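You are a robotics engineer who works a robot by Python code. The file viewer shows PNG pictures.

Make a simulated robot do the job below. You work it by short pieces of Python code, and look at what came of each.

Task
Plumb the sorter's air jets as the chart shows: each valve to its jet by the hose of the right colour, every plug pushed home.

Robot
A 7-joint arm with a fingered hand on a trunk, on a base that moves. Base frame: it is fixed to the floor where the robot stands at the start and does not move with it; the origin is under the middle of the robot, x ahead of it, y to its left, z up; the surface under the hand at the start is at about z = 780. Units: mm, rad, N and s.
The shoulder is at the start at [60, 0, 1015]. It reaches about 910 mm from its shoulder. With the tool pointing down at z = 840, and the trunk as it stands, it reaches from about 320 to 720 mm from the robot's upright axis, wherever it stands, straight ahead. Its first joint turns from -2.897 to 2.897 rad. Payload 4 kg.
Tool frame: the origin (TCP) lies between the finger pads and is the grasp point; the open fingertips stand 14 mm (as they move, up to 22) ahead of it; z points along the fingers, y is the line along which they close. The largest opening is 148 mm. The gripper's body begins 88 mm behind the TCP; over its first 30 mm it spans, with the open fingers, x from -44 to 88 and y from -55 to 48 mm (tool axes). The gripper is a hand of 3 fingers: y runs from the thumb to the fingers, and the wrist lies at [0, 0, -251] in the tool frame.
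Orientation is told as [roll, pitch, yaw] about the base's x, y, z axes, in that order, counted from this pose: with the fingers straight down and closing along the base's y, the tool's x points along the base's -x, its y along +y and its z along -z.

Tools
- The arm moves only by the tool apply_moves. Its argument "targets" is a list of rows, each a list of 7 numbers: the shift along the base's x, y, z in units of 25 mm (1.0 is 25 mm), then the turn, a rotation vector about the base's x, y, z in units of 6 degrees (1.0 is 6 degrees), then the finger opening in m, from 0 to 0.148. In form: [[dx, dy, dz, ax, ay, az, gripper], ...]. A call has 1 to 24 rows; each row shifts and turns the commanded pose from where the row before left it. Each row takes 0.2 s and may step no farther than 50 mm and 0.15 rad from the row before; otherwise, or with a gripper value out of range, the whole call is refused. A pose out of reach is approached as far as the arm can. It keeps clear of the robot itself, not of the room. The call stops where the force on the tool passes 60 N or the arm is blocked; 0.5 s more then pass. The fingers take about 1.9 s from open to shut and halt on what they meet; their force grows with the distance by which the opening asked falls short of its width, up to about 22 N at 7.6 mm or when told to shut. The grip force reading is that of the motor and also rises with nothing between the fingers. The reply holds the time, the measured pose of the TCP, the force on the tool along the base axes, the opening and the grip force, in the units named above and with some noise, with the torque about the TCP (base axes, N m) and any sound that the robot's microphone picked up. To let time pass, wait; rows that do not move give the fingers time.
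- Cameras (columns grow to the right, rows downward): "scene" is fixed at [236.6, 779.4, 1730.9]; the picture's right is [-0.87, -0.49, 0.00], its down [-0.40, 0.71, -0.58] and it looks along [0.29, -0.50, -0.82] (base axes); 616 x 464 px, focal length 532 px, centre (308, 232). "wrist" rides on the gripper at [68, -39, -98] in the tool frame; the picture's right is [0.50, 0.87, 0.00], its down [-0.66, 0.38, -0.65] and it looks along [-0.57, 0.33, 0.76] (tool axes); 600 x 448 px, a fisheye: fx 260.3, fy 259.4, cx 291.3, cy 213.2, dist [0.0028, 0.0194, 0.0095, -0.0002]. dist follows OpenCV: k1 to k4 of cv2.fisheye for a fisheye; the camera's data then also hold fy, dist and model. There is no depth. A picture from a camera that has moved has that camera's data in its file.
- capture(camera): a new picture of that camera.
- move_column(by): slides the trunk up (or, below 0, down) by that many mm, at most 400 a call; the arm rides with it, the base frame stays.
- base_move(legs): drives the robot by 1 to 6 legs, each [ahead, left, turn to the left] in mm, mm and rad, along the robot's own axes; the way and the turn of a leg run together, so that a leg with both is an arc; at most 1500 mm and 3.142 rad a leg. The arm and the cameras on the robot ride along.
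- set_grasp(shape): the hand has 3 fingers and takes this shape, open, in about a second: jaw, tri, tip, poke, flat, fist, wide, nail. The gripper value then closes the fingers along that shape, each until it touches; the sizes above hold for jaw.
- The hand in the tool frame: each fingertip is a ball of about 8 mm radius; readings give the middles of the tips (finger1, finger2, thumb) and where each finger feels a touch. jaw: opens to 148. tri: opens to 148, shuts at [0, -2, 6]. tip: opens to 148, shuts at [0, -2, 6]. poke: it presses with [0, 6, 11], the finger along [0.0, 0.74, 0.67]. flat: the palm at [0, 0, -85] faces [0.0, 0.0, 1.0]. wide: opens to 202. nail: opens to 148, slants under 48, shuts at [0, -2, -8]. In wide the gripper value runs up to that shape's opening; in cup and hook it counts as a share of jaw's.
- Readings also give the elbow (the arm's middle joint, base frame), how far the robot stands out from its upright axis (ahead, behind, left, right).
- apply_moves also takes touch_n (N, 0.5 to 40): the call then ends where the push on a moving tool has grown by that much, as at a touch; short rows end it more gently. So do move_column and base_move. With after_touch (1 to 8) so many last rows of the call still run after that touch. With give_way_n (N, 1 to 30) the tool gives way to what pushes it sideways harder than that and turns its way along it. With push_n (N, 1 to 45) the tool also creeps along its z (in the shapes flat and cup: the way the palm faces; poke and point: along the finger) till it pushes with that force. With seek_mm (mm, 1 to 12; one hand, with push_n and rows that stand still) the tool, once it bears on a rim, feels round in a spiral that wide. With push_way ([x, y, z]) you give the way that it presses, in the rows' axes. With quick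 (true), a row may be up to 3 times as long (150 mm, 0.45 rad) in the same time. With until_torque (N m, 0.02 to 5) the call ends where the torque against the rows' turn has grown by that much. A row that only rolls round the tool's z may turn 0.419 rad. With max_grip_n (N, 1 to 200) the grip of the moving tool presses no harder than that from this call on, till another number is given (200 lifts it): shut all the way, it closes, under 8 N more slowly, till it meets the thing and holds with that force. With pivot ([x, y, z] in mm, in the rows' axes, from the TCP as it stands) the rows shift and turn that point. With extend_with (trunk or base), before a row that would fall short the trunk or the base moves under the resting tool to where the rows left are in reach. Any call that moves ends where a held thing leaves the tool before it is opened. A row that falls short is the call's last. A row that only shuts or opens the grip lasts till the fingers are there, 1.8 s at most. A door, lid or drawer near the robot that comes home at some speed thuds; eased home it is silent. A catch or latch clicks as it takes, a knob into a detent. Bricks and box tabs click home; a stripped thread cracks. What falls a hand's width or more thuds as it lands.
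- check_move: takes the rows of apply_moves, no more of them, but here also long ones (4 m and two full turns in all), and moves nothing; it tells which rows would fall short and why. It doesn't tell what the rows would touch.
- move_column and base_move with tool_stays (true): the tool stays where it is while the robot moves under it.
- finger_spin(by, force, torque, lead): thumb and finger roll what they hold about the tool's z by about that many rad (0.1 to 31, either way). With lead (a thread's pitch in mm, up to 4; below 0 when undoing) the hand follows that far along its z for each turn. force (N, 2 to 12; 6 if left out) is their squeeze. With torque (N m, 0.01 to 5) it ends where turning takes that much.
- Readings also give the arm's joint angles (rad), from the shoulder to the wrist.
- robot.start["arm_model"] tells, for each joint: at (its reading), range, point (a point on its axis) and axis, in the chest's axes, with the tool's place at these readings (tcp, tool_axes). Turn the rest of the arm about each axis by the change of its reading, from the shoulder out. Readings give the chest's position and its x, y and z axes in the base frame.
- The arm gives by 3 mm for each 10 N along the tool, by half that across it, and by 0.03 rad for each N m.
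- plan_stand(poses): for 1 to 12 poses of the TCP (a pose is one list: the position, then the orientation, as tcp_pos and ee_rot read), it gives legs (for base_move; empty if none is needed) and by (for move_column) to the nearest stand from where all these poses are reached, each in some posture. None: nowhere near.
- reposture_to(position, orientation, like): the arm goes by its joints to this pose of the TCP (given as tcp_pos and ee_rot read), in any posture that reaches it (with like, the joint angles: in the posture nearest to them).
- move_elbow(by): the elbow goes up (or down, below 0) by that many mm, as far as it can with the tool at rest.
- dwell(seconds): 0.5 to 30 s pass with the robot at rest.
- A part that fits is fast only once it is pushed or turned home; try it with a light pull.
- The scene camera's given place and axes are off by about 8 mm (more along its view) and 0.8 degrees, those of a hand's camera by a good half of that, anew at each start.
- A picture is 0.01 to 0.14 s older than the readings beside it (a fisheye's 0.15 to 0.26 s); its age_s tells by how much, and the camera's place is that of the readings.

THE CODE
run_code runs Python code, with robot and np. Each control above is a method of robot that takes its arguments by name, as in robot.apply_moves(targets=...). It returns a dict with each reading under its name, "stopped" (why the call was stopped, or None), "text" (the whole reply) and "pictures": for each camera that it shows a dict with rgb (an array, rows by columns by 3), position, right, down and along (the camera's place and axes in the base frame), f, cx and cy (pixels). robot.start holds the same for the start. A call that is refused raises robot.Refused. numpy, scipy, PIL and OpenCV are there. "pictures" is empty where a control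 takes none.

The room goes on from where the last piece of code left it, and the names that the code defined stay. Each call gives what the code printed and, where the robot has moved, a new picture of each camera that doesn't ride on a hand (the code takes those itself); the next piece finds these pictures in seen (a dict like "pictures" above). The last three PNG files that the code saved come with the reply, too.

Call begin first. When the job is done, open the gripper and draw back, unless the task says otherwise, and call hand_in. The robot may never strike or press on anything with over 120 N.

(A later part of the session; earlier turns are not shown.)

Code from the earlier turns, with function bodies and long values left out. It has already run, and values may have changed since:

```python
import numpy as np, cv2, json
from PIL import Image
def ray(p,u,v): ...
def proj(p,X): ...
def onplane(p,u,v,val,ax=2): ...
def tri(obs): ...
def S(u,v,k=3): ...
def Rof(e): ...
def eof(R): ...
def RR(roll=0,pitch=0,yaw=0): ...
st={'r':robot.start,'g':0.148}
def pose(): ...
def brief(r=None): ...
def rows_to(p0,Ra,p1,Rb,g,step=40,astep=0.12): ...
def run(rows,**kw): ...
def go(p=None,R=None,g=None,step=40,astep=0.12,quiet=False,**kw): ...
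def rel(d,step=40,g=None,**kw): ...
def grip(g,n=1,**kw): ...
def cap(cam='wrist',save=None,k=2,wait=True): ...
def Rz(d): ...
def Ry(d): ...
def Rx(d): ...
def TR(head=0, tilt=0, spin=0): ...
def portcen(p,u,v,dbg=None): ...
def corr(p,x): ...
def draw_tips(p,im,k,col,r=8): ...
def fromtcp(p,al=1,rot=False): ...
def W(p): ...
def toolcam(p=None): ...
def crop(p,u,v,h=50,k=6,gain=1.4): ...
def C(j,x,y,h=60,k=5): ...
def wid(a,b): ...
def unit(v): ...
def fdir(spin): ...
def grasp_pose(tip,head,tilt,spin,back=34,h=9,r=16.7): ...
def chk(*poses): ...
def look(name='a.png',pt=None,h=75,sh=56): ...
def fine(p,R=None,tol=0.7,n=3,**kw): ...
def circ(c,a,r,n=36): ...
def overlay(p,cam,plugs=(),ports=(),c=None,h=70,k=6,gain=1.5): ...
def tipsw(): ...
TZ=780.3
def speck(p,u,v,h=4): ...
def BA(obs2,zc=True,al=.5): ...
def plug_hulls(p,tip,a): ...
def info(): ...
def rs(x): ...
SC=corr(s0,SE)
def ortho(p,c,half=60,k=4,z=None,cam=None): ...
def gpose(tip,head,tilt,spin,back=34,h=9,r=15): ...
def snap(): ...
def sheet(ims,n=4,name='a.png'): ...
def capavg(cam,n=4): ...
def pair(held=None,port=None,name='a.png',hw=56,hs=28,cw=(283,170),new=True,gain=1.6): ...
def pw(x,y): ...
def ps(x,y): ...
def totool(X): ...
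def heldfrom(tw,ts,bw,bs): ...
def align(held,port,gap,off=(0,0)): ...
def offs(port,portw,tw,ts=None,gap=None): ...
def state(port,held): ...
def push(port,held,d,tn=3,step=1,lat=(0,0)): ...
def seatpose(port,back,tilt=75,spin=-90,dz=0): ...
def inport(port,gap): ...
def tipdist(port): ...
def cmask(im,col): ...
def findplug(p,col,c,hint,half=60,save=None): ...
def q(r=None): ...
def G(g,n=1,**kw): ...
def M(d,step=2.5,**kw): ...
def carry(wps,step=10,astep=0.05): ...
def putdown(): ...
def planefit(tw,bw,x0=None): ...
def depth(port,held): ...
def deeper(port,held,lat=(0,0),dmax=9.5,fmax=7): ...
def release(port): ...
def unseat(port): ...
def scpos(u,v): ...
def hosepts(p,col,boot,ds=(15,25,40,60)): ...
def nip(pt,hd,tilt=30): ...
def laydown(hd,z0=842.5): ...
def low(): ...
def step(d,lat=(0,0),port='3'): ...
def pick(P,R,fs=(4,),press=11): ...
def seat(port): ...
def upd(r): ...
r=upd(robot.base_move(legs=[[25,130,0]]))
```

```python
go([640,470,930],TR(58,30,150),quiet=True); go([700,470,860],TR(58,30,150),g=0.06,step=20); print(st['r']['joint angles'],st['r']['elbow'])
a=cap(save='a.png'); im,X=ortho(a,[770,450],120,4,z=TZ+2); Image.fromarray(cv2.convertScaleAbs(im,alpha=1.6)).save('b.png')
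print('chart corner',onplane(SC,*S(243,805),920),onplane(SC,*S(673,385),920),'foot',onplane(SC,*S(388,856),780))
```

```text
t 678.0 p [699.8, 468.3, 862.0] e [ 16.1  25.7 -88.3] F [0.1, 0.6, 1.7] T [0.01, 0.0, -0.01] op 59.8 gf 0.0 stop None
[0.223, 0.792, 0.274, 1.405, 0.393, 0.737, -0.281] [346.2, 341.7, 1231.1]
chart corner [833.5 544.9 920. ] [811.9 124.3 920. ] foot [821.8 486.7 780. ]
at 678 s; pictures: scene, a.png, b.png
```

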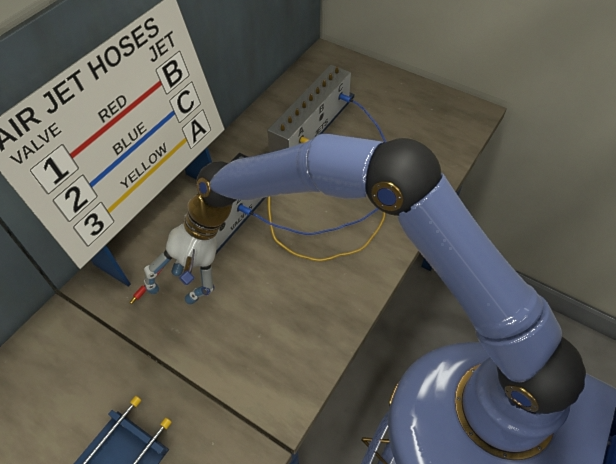

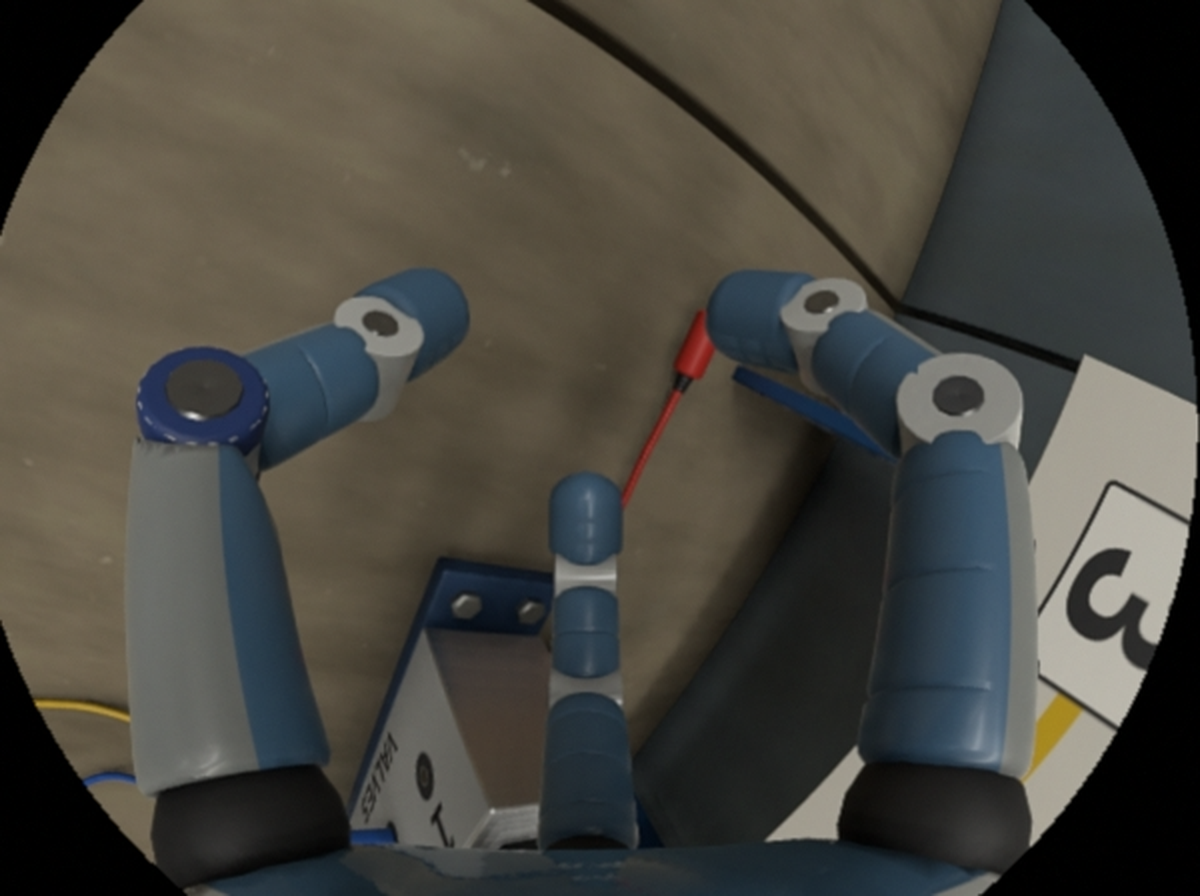

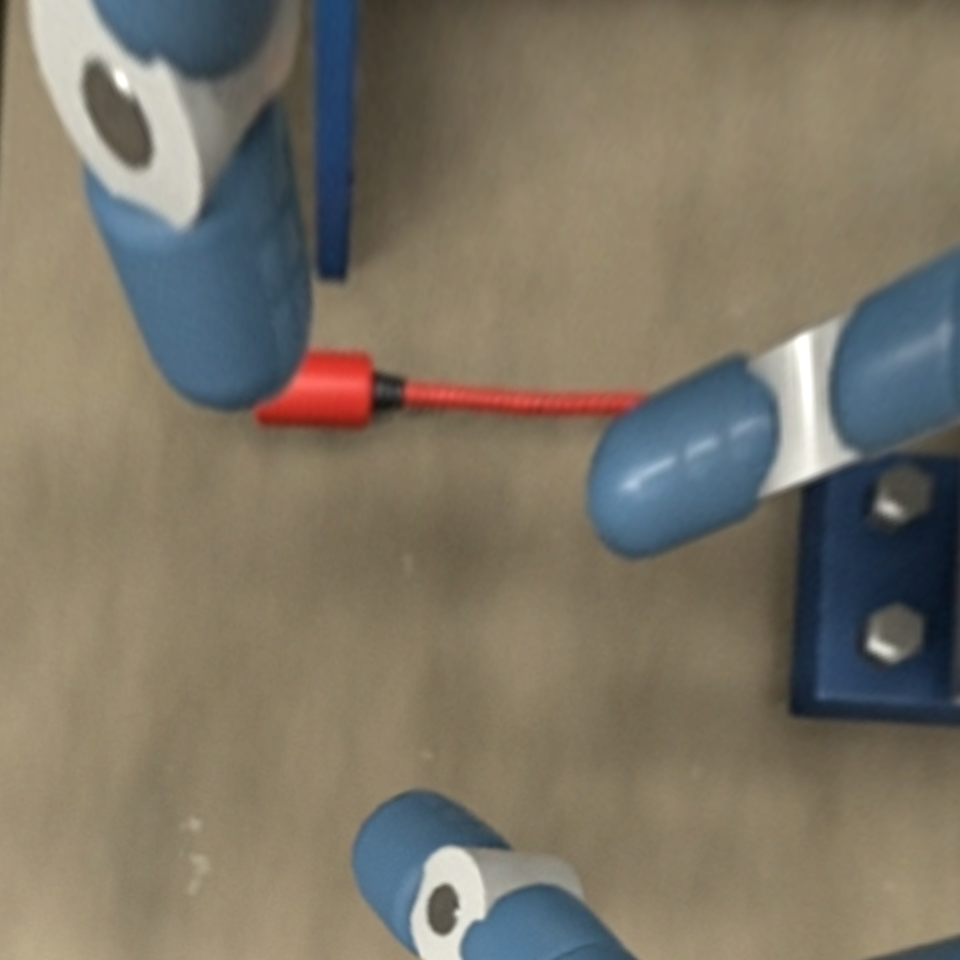

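```python
a=cap(save='a.png'); b=cap('scene',save='b.png',wait=False)
im,X=ortho(a,[780,450],110,4,z=TZ+2); Image.fromarray(cv2.convertScaleAbs(im,alpha=1.4)).save('c.png')
brief(st['r'])
```

```text
t 679.0 p [699.9, 468.3, 862.1] e [ 16.2  25.7 -88.3] F [0.4, -0.7, 0.6] T [-0.02, 0.01, 0.01] op 59.8 gf 0.1 stop None
at 679 s; pictures: scene, a.png, b.png, c.png
```

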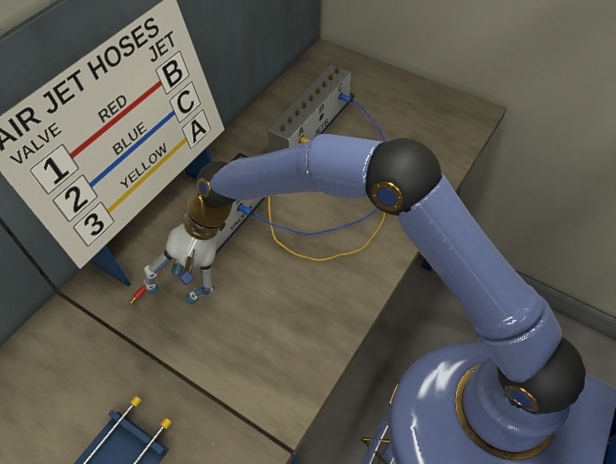

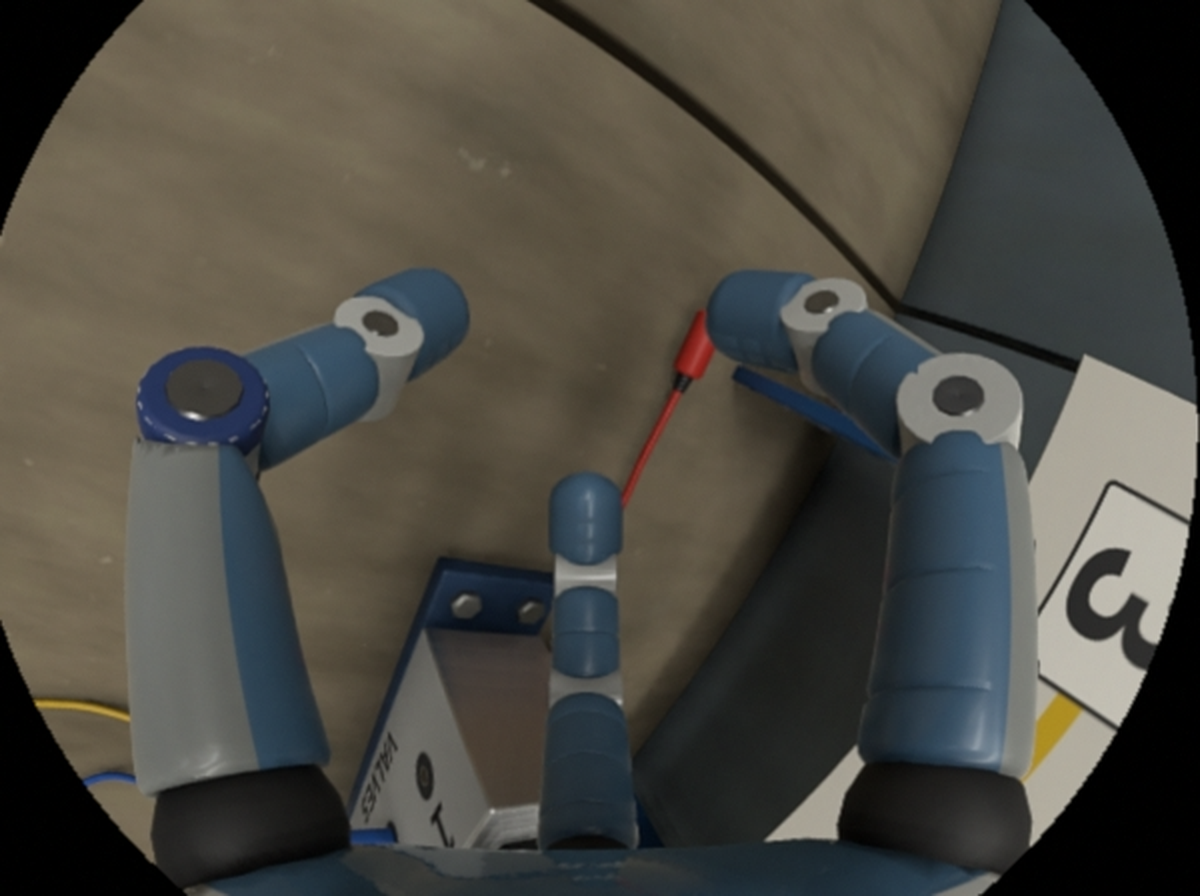

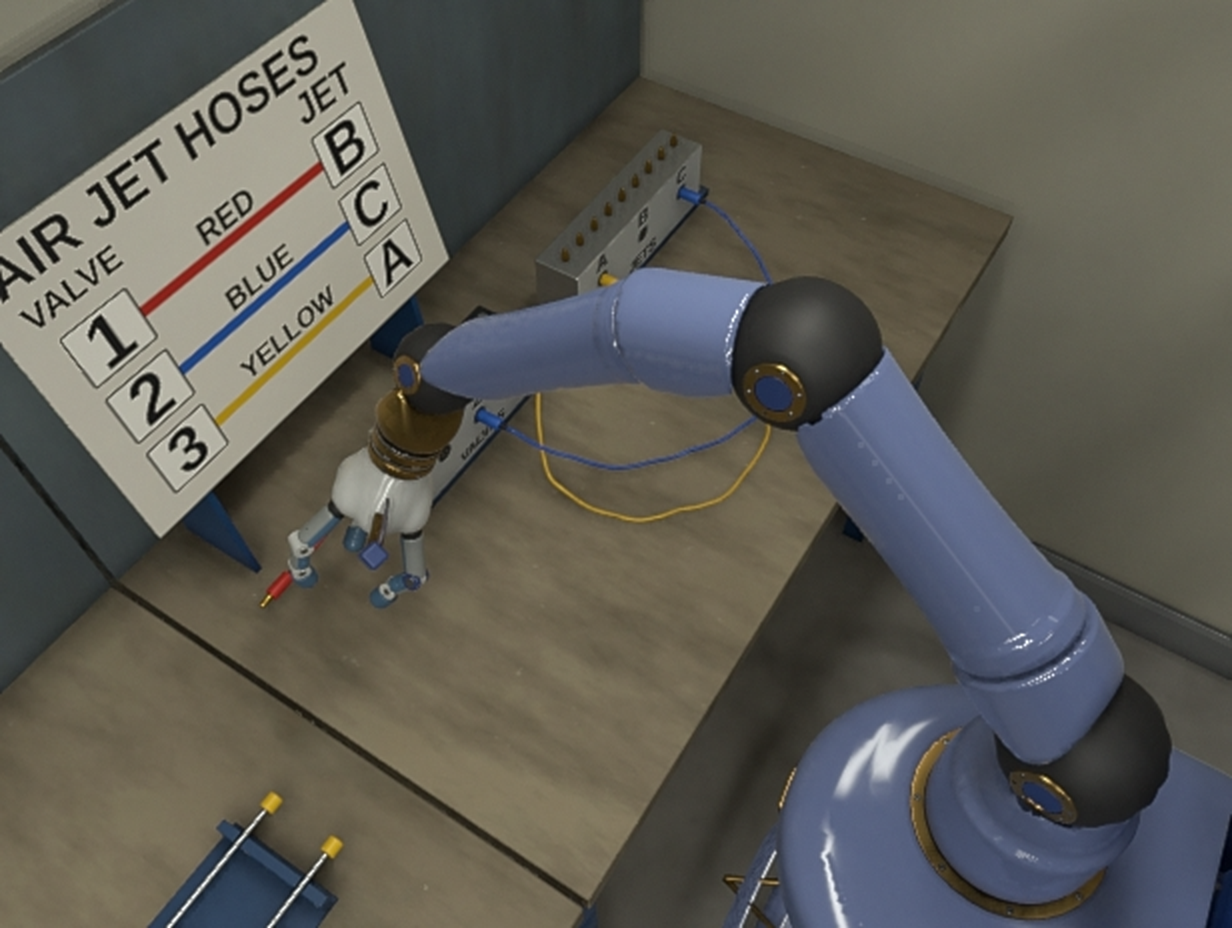

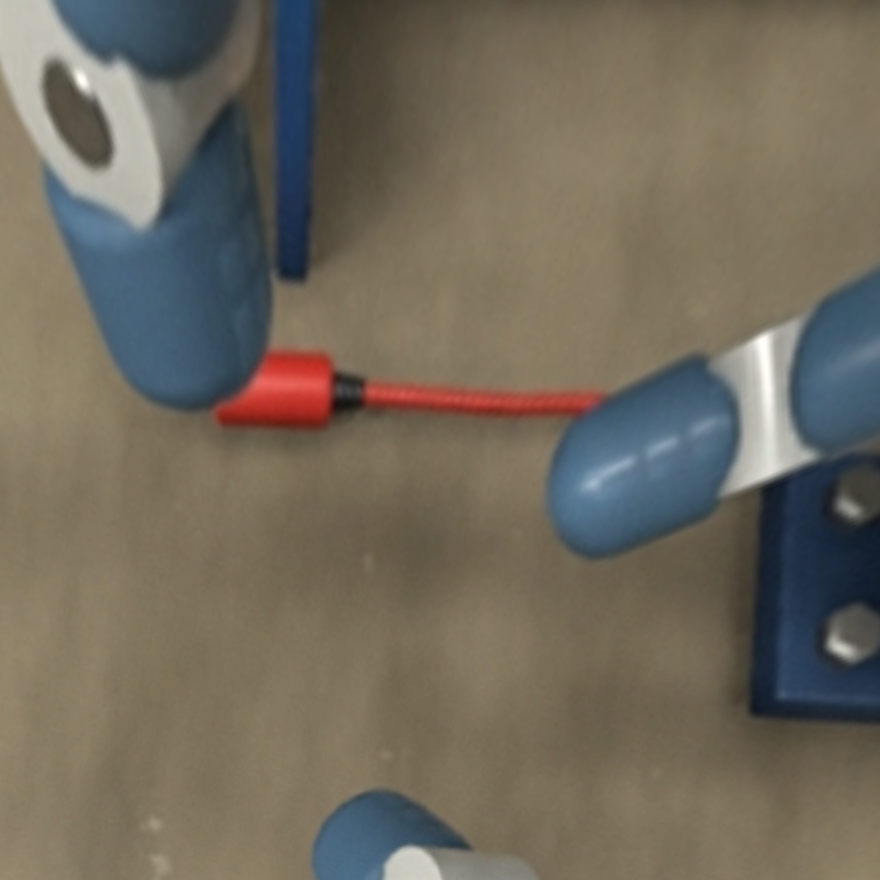

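```python
Ph,Rh=gpose([791,449,0],60,30,150,back=0,r=8); print(Ph)
G(0.022,n=2)
go(Ph+[-25,0,55],Rh,step=12,touch_n=4)
go(Ph+[0,0,25],Rh,step=6,touch_n=3)
a=cap(save='a.png'); b=cap('scene',wait=False)
cam=W(a); uv=proj(cam,np.array([[791,449,TZ+2],[792,469,TZ+6.5]])); print(uv)
im,X=ortho(a,[790,450],50,8,z=TZ+2); Image.fromarray(cv2.convertScaleAbs(im,alpha=1.5)).save('c.png')
p,R=pose(); print('tips',(np.array(st['r']['fingertips'])@R.T+p).round(1), st['r']['joints'] if 'joints' in st['r'] else st['r'].keys())
```

```text
[791.2 449.4 796.5]
 p [699.9, 468.4, 862.1] F [0.0, 1.3, -0.6] op 23.3 gf 0.1 tips [[14.5, 8.2, 3.8], [-12.6, 7.1, 4.2], [-0.1, -16.7, 5.6]] touch-tip None None
t 684.3 p [766.7, 450.6, 850.0] e [ 16.   25.7 -86.2] F [0.4, -0.1, 0.6] T [-0.02, 0.01, 0.02] op 21.8 gf 0.2 stop None
t 686.3 p [788.6, 448.7, 821.6] e [ 16.1  25.7 -86.2] F [-0.1, -0.7, -0.2] T [-0.03, -0.01, 0.02] op 21.8 gf 0.1 stop None
[[266.  179.9]
 [284.9 149.8]]
tips [[798.2 465.6 825.5]
 [800.1 436.6 812.3]
 [771.8 451.8 812.3]] dict_keys(['stopped', 'text', 'clock', 'tcp_pos', 'ee_rot', 'wrist_force', 'mean force', 'wrist_torque', 'opening', 'grasp_force', 'shape', 'fingertips', 'joint angles', 'elbow', 'trunk travel left (down, up)', 'robot x, y, heading', 'stands out', 'chest position', 'chest axes', 'pictures'])
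at 687 s; pictures: scene, a.png, c.png
```

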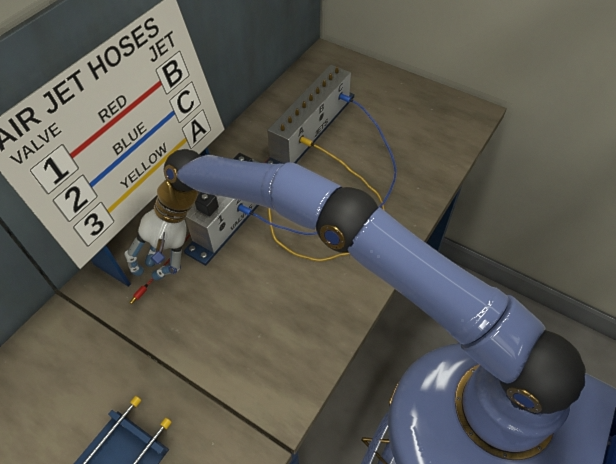

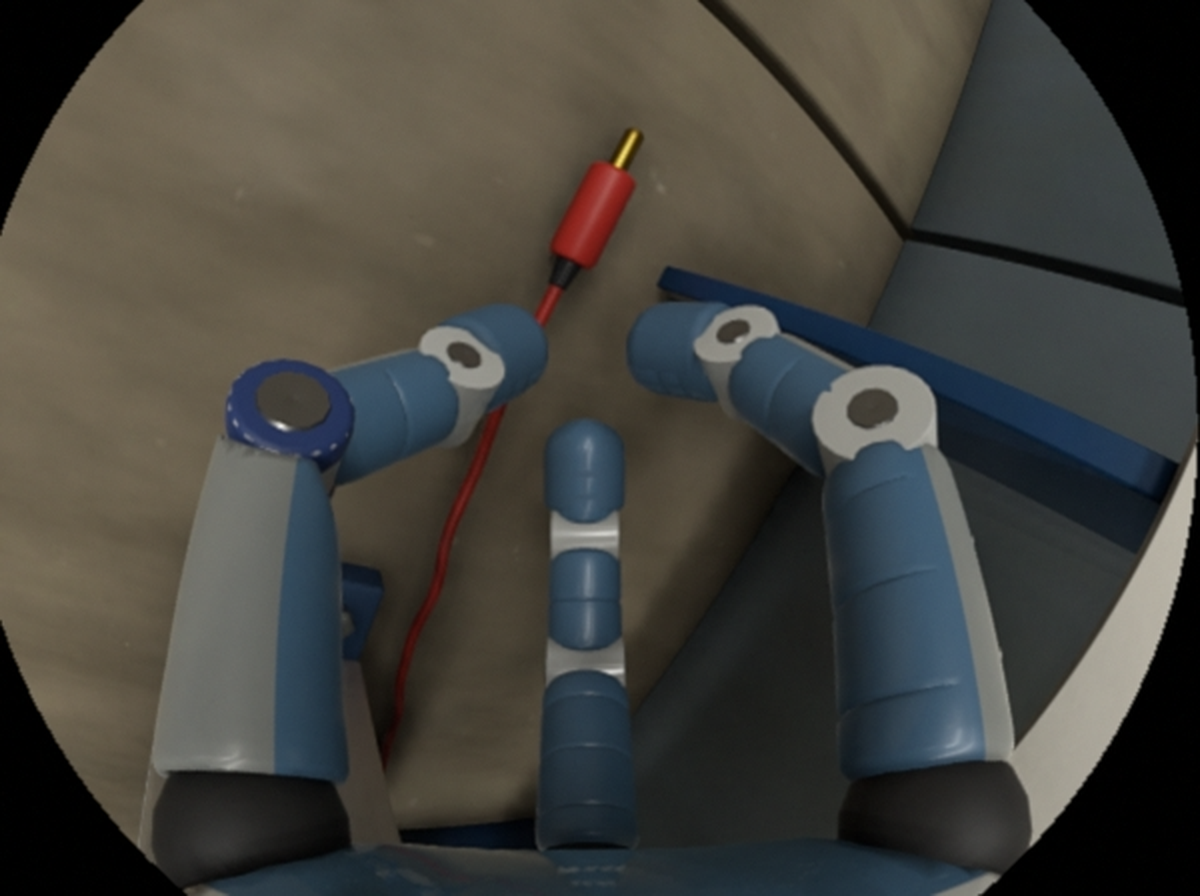

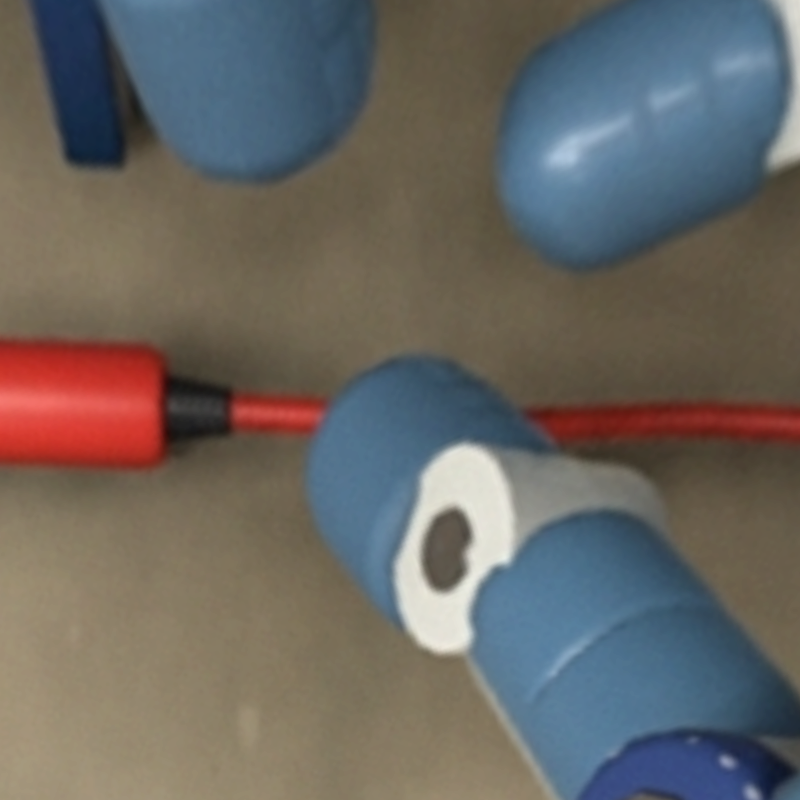

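```python
Ph,Rh=gpose([788.5,448,0],60,30,150,back=0,r=8)
go(Ph+[0,0,9],Rh,step=5,touch_n=3); M([0,0,-14],step=1.5,touch_n=2.5)
ims=[snap()]
G(0.010,n=2); G(0.010,n=4,push_n=4,push_way=[0,0,-1]); ims.append(snap()); G(0.0,max_grip_n=10); G(0.0,n=2); ims.append(snap())
M([0,0,4]); M([-2,0,8]); ims.append(snap()); sheet(ims)
p,R=pose(); print('tips',(np.array(st['r']['fingertips'])@R.T+p).round(1))
```

```text
t 688.1 p [790.5, 449.1, 805.7] e [ 16.1  25.7 -86.2] F [-0.7, 0.6, -0.7] T [-0.02, 0.02, 0.02] op 21.8 gf 0.0 stop None
STOPPED stopped in row 7: the force on the tool changed by as much as was asked; the commanded pose now lies on the row's line, as far along as the tool got
 p [790.3, 450.0, 798.9] F [0.6, -0.5, 1.8] op 20.8 gf 0.0 tips [[16.5, 9.1, 6.5], [-15.5, 9.2, 5.8], [0.0, -17.6, 6.0]] touch-tip [None, None, [-4.7, -2.3, 8.9]] stopped in row 7: the force on the tool chang
 p [790.1, 449.1, 800.5] F [0.4, 0.1, 0.1] op 10.3 gf 0.1 tips [[11.0, 6.4, 5.7], [-11.4, 5.5, 6.0], [0.4, -12.5, 6.2]] touch-tip None None
 p [789.8, 450.2, 797.9] F [1.0, 0.0, 5.6] op 10.2 gf 0.0 tips [[11.0, 6.4, 5.7], [-10.9, 6.8, 6.3], [0.2, -11.7, 4.6]] touch-tip [None, [-1.2, -4.9, 8.8], [-5.2, -1.1, 9.4]] None
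 p [789.9, 449.0, 799.3] F [-1.5, -1.6, 6.2] op 0.2 gf 0.0 tips [[6.6, 4.9, 7.1], [-7.4, 5.3, 7.6], [0.5, -6.9, 6.9]] touch-tip [None, [-1.8, -5.1, 9.0], [-4.2, -0.8, 7.4]] None
 p [789.2, 448.7, 797.8] F [-0.8, -0.3, 3.0] op 0.2 gf 9.8 tips [[4.5, 3.4, 6.6], [-5.2, 5.1, 7.3], [-0.1, -4.5, 7.0]] touch-tip None None
 p [789.3, 450.3, 798.5] F [0.8, 0.4, -0.1] op 0.2 gf 4.6 tips [[4.5, 3.4, 6.6], [-5.4, 4.9, 6.6], [0.1, -4.5, 6.9]] touch-tip None None
 p [787.6, 450.3, 809.2] F [-1.1, 0.2, 0.4] op 0.2 gf 4.9 tips [[4.5, 3.4, 6.6], [-5.4, 4.9, 6.6], [0.1, -4.5, 6.9]] touch-tip None None
tips [[792.2 457.  805.9]
 [794.2 448.  802. ]
 [784.9 453.6 801.7]]
at 699 s; pictures: scene, a.png
```

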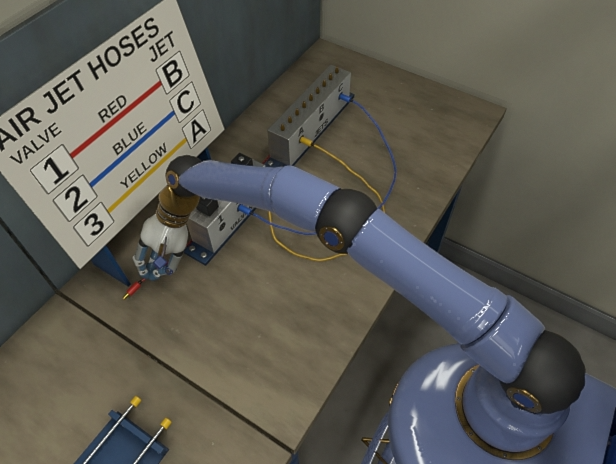

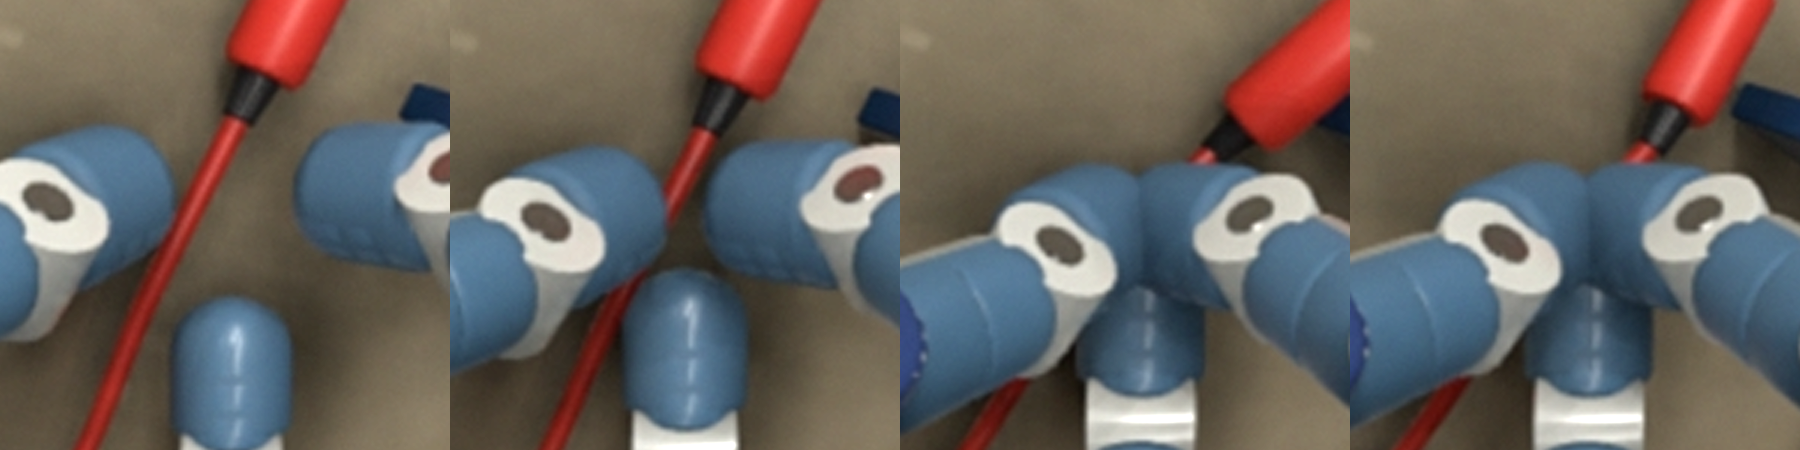

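```python
M([-10,3,15],step=4)
a,b=look()
```

```text
p [779.1, 451.5, 823.0] F [-1.2, 0.1, 0.0] op 0.2 gf 4.5 tips [[4.5, 3.4, 6.6], [-5.4, 4.9, 6.6], [0.1, -4.5, 6.9]] touch-tip None None
shots 191 192
at 701 s; pictures: scene, a.png
```

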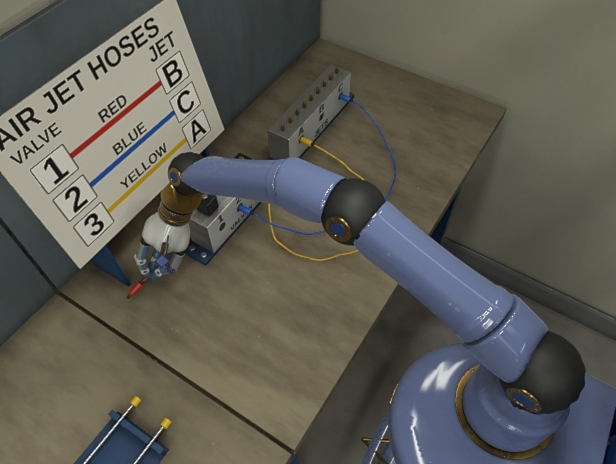

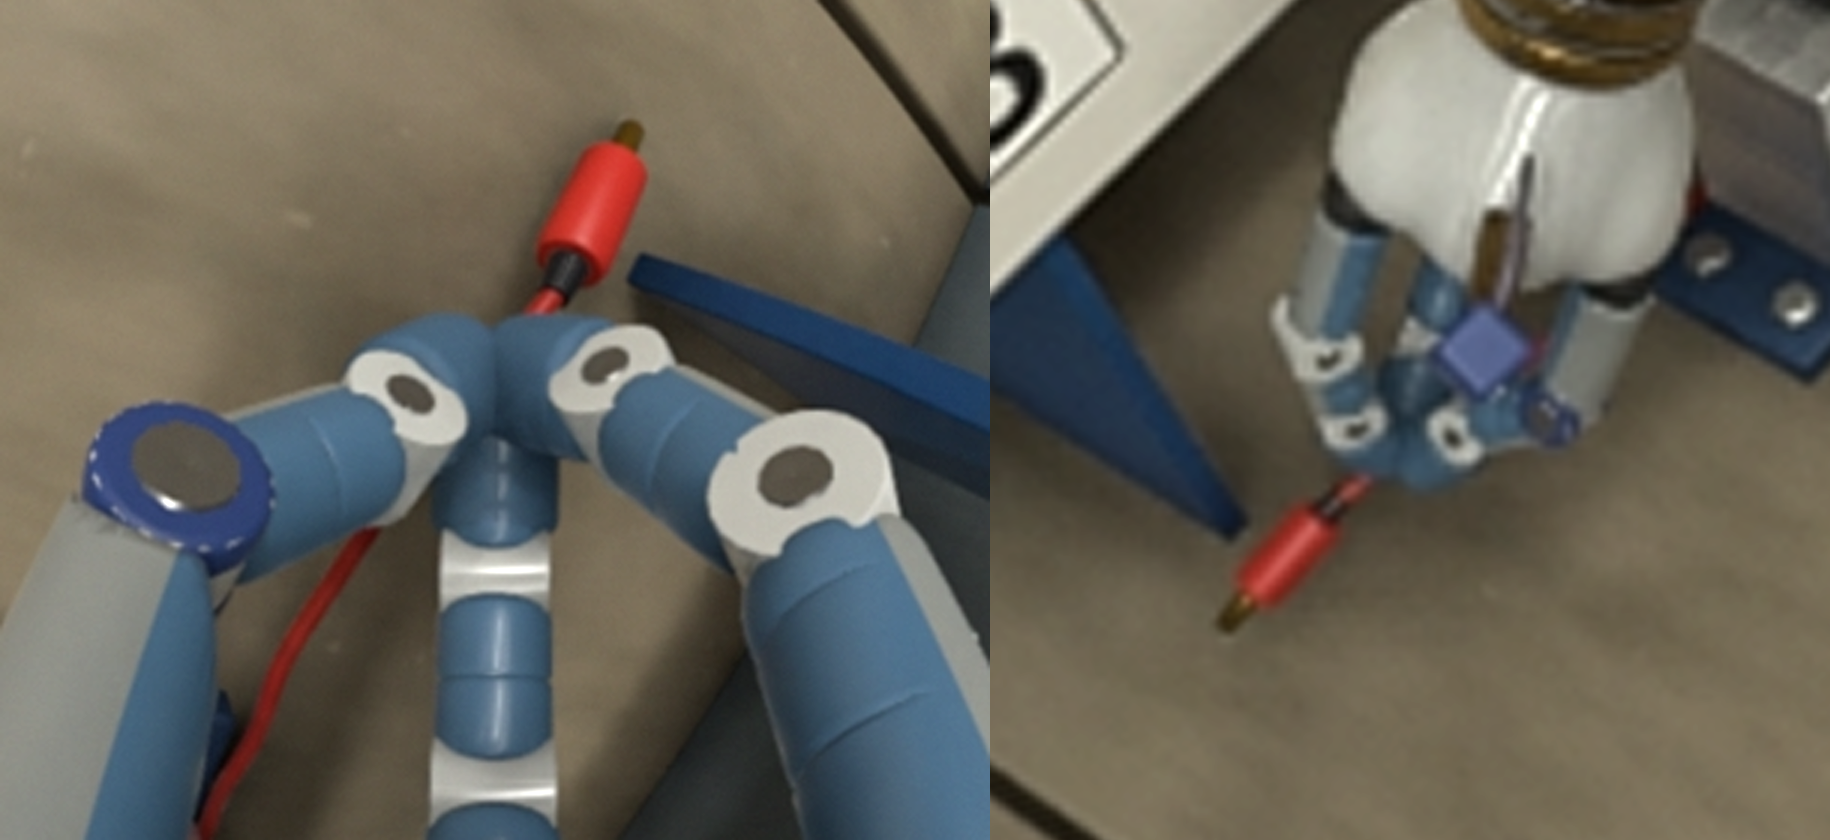

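```python
go([755,480,845],TR(65,30,150),step=10,touch_n=3)
go([730,560,875],TR(85,30,150),step=12,touch_n=3)
a,b=look(); print(st['r']['joint angles'])
```

```text
t 702.9 p [753.4, 480.4, 843.3] e [ 16.3  25.4 -81.2] F [0.3, -0.5, 0.6] T [-0.02, 0.0, -0.01] op 0.2 gf 4.0 stop None
t 707.2 p [730.8, 560.1, 877.8] e [ 16.2  25.7 -61.5] F [-0.6, -0.5, -0.2] T [0.01, -0.02, -0.02] op 0.2 gf 4.8 stop None
shots 193 194
[0.042, 1.094, 0.314, 0.763, 0.255, 1.216, -0.419]
at 709 s; pictures: scene, a.png
```

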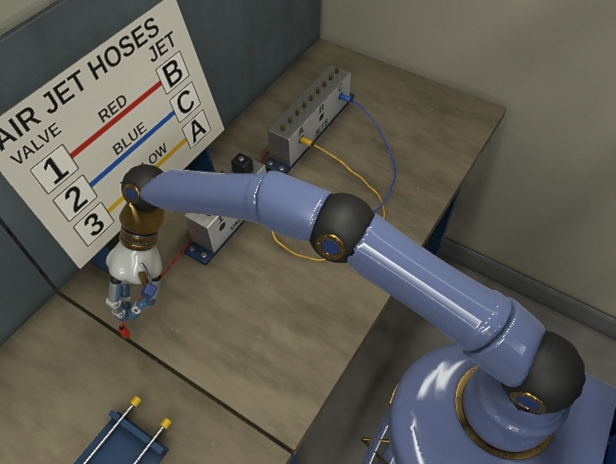

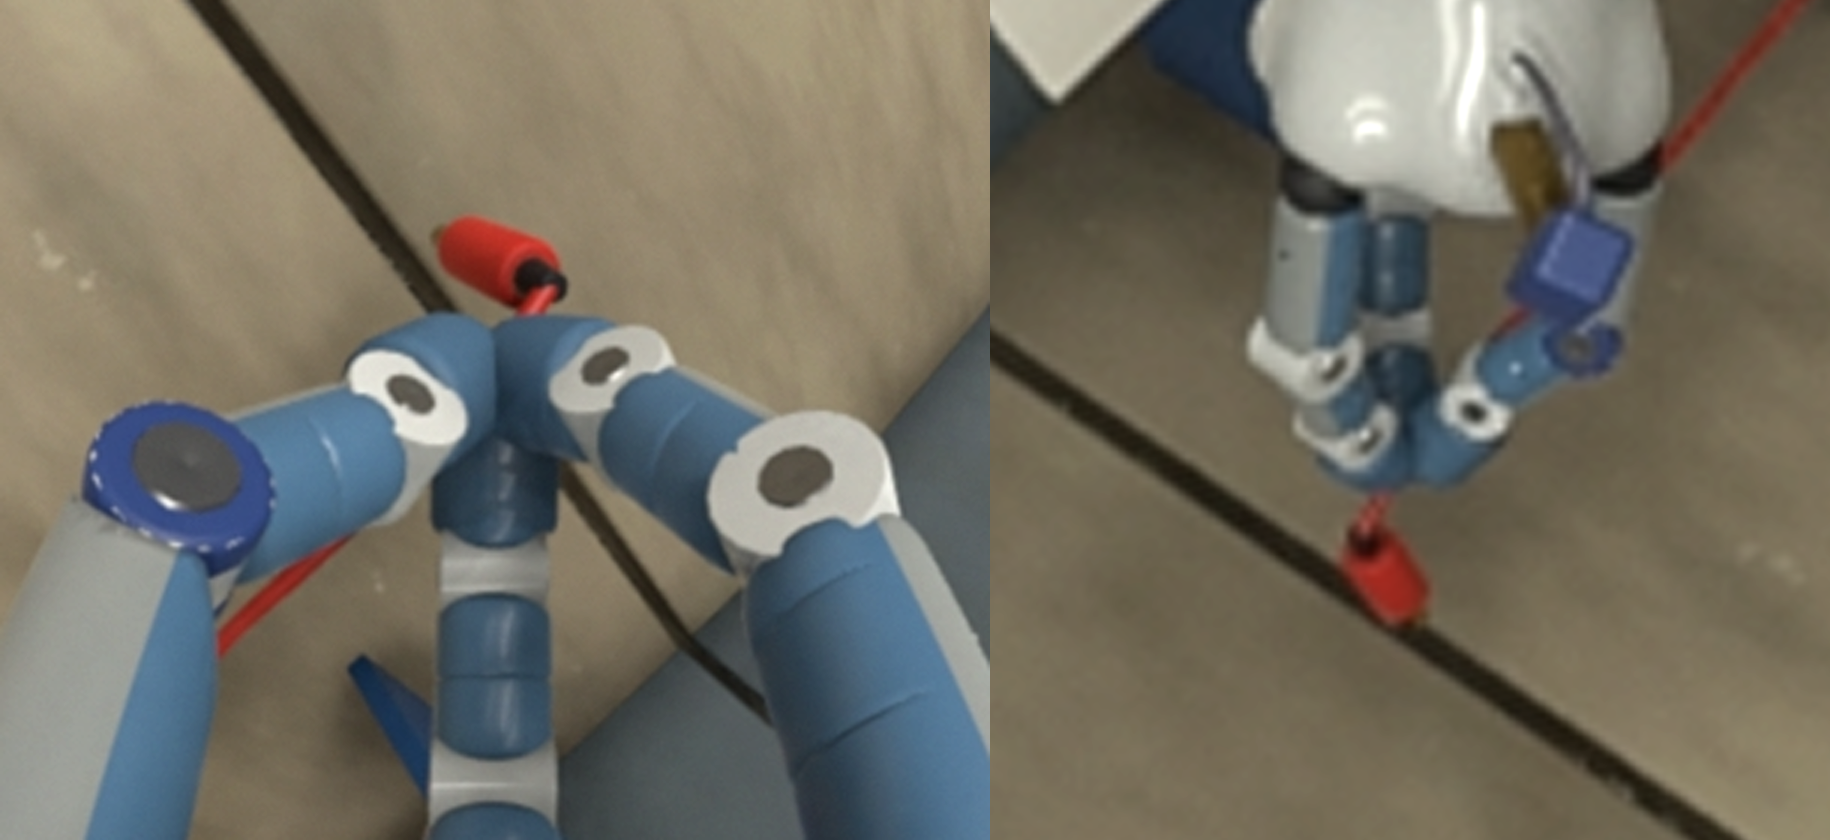

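```python
chk(([620,580,930],TR(110,30,150)),([490,580,1010],TR(130,30,150)),([380,580,1100],TR(150,25,150)))
r=go([620,580,930],TR(110,30,150),step=14,touch_n=3)
if not r['stopped']: go([490,580,1010],TR(130,30,150),step=14,touch_n=3)
a=cap(save='a.png'); print(st['r']['joint angles'])
```

```text
4 rows: every row is in reach
fingertips at the last pose, as now bent (base frame): [[374.0, 585.0, 1095.0], [383.0, 587.0, 1092.0], [377.0, 578.0, 1092.0]]
t 715.7 p [620.1, 579.0, 929.2] e [ 15.8  25.6 -36.4] F [-0.1, 0.4, -0.2] T [0.0, -0.02, -0.01] op 0.2 gf 4.4 stop None
t 722.5 p [489.6, 580.6, 1009.3] e [ 16.4  25.8 -16.4] F [-0.2, 0.3, 0.1] T [0.01, -0.02, 0.03] op 0.2 gf 4.5 stop None
[0.194, 0.499, 0.55, 1.482, 0.241, 1.428, -0.951]
at 724 s; pictures: scene, a.png
```

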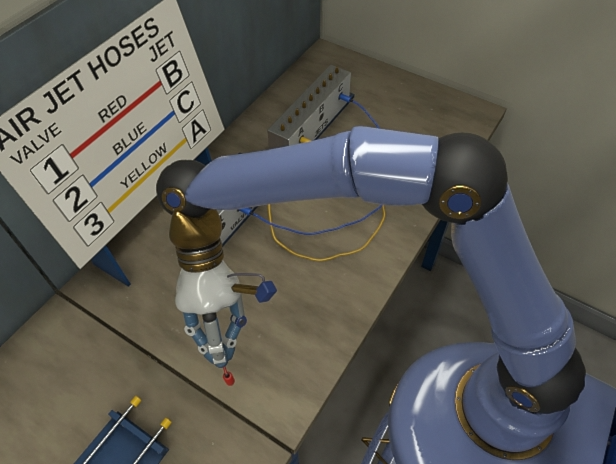

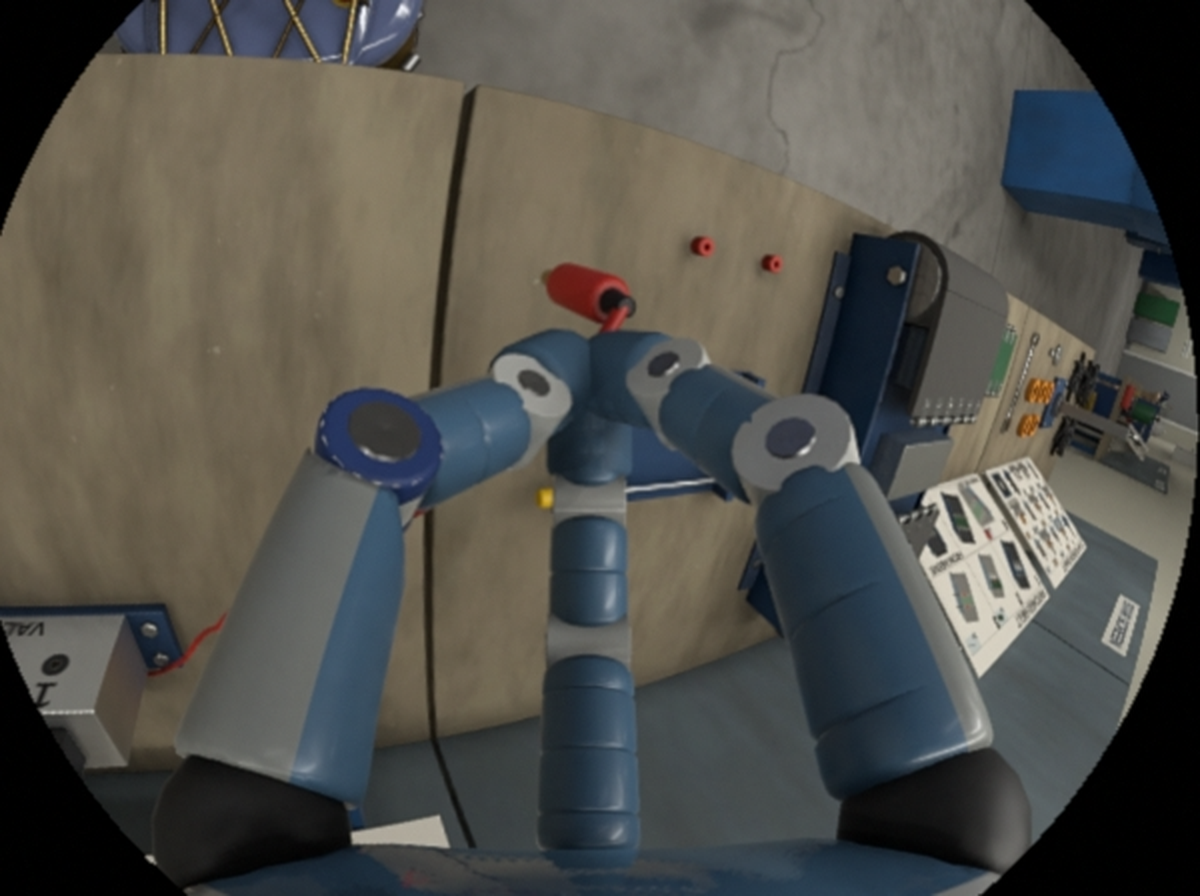

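```python
chk(([380,600,1080],TR(145,25,150)),([290,630,1110],TR(150,20,150)))
r=go([380,600,1080],TR(145,25,150),step=14,touch_n=3)
a=cap(save='a.png'); print(st['r']['joint angles'],st['r']['elbow'],st['r']['stands out'])
```

```text
2 rows: every row is in reach
fingertips at the last pose, as now bent (base frame): [[283.0, 634.0, 1105.0], [293.0, 635.0, 1103.0], [287.0, 626.0, 1103.0]]
t 729.8 p [377.8, 601.3, 1079.8] e [12.8 21.5 -2.5] F [0.2, -0.7, -0.2] T [-0.04, 0.01, -0.01] op 0.2 gf 4.6 stop None
[0.183, 0.183, 0.648, 1.651, 0.267, 1.564, -1.051] [178.7, 394.5, 1345.3] [500.0, 310.0, 329.0, 310.0]
at 731 s; pictures: scene, a.png
```

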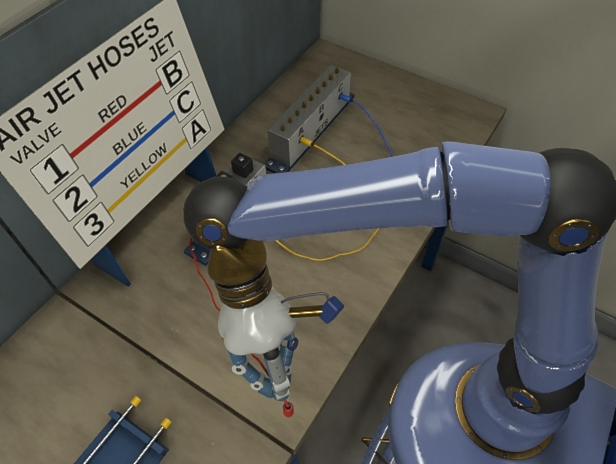

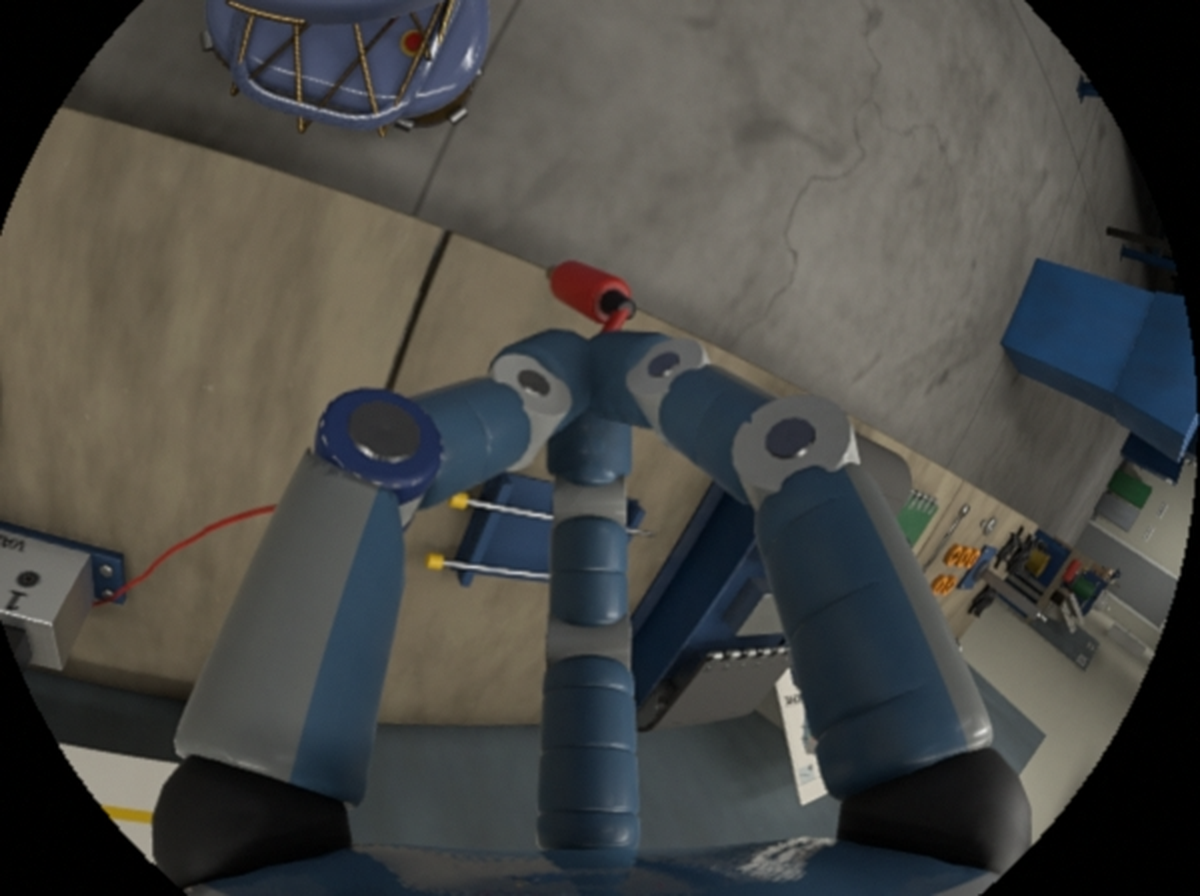

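```python
r=go([290,630,1110],TR(150,20,150),step=12,touch_n=2.5)
a=cap(save='a.png'); print(st['r']['joint angles'],st['r']['elbow'],st['r']['stands out'])
```

```text
t 738.2 p [290.7, 628.9, 1111.8] e [10.7 17.2  1.9] F [-0.1, -0.2, -0.8] T [0.01, 0.01, 0.02] op 0.2 gf 4.2 stop None
[0.133, -0.079, 0.693, 1.777, 0.361, 1.595, -1.044] [90.6, 412.3, 1353.3] [400.0, 310.0, 329.0, 310.0]
at 740 s; pictures: scene, a.png
```

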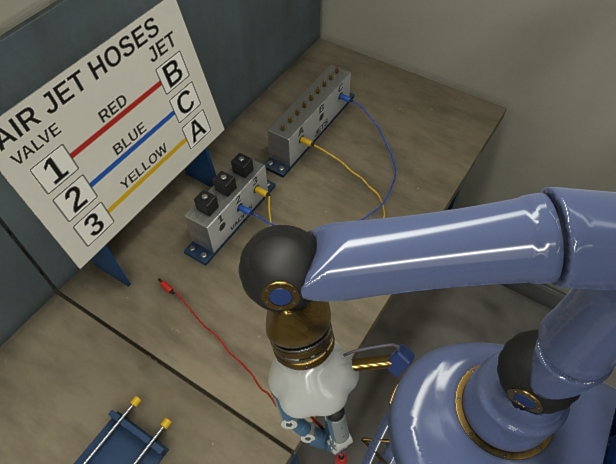

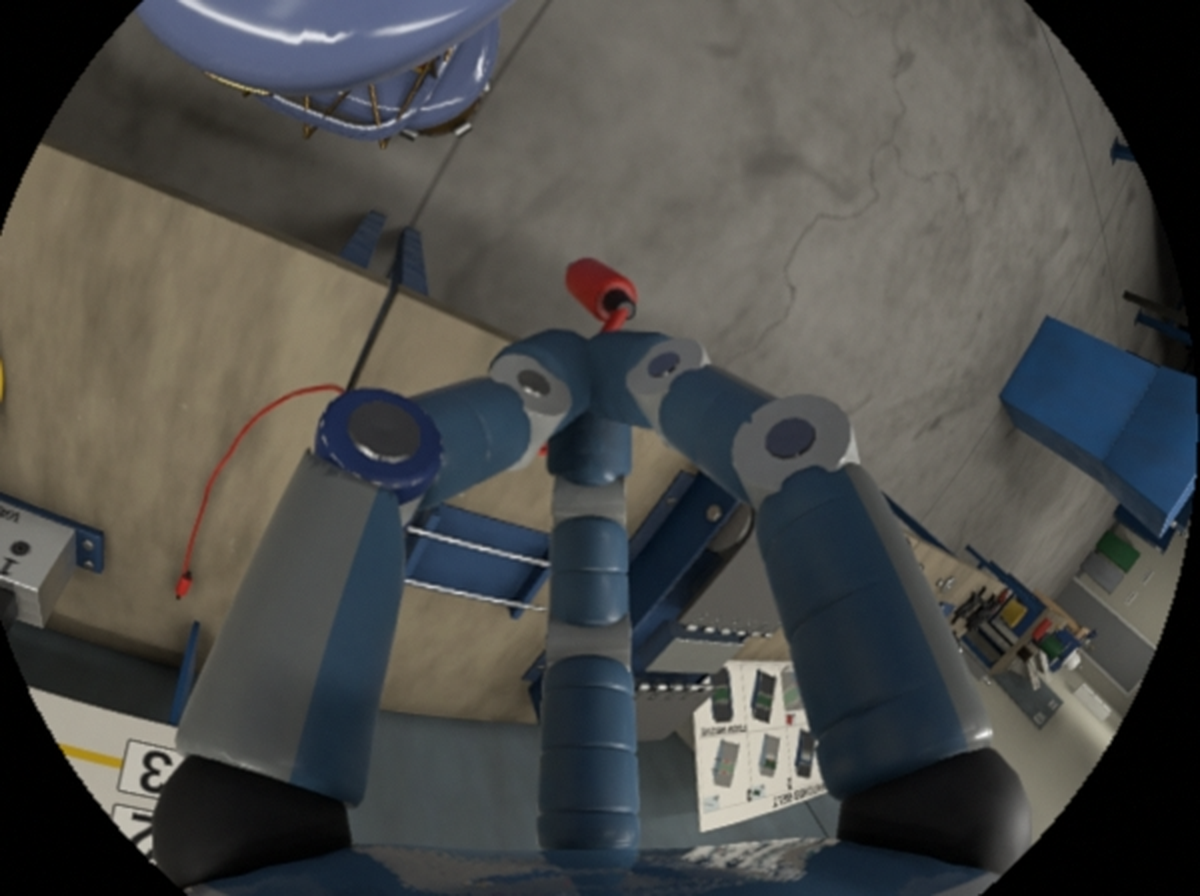

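```python
chk(([350,540,1200],TR(160,15,150)),([390,420,1270],TR(170,12,150)))
r=go([350,540,1200],TR(160,15,150),step=14,astep=0.06)
r=go([390,420,1255],TR(170,12,150),step=14,astep=0.06)
a=cap(save='a.png'); print(st['r']['joint angles'],st['r']['elbow'],st['r']['stands out'])
```

```text
2 rows: would fall short: row 2 (row 2: joint 6 at its end (1 is at the shoulder); short by 92.0 mm and 0.105 rad; the last pose is in reach with the trunk moved by 50.0 mm; with extend_with the robot looks for a place from which the rows are in reach)
fingertips at the last pose, as now bent (base frame): [[384.0, 421.0, 1264.0], [393.0, 426.0, 1262.0], [390.0, 415.0, 1262.0]]
t 744.3 p [351.0, 539.2, 1199.7] e [ 7.6 12.4 10.9] F [-0.1, -0.3, -0.8] T [0.03, -0.04, 0.03] op 0.2 gf 4.4 stop None
t 747.1 p [369.4, 481.0, 1226.8] e [ 7.  10.7 15.6] F [0.0, -0.1, -0.4] T [-0.02, 0.01, 0.0] op 0.2 gf 4.5 stop None
[1.079, 0.077, 1.395, 1.297, 0.061, 2.012, -1.489] [133.5, 379.7, 1354.8] [452.0, 310.0, 329.0, 310.0]
at 748 s; pictures: scene, a.png
```

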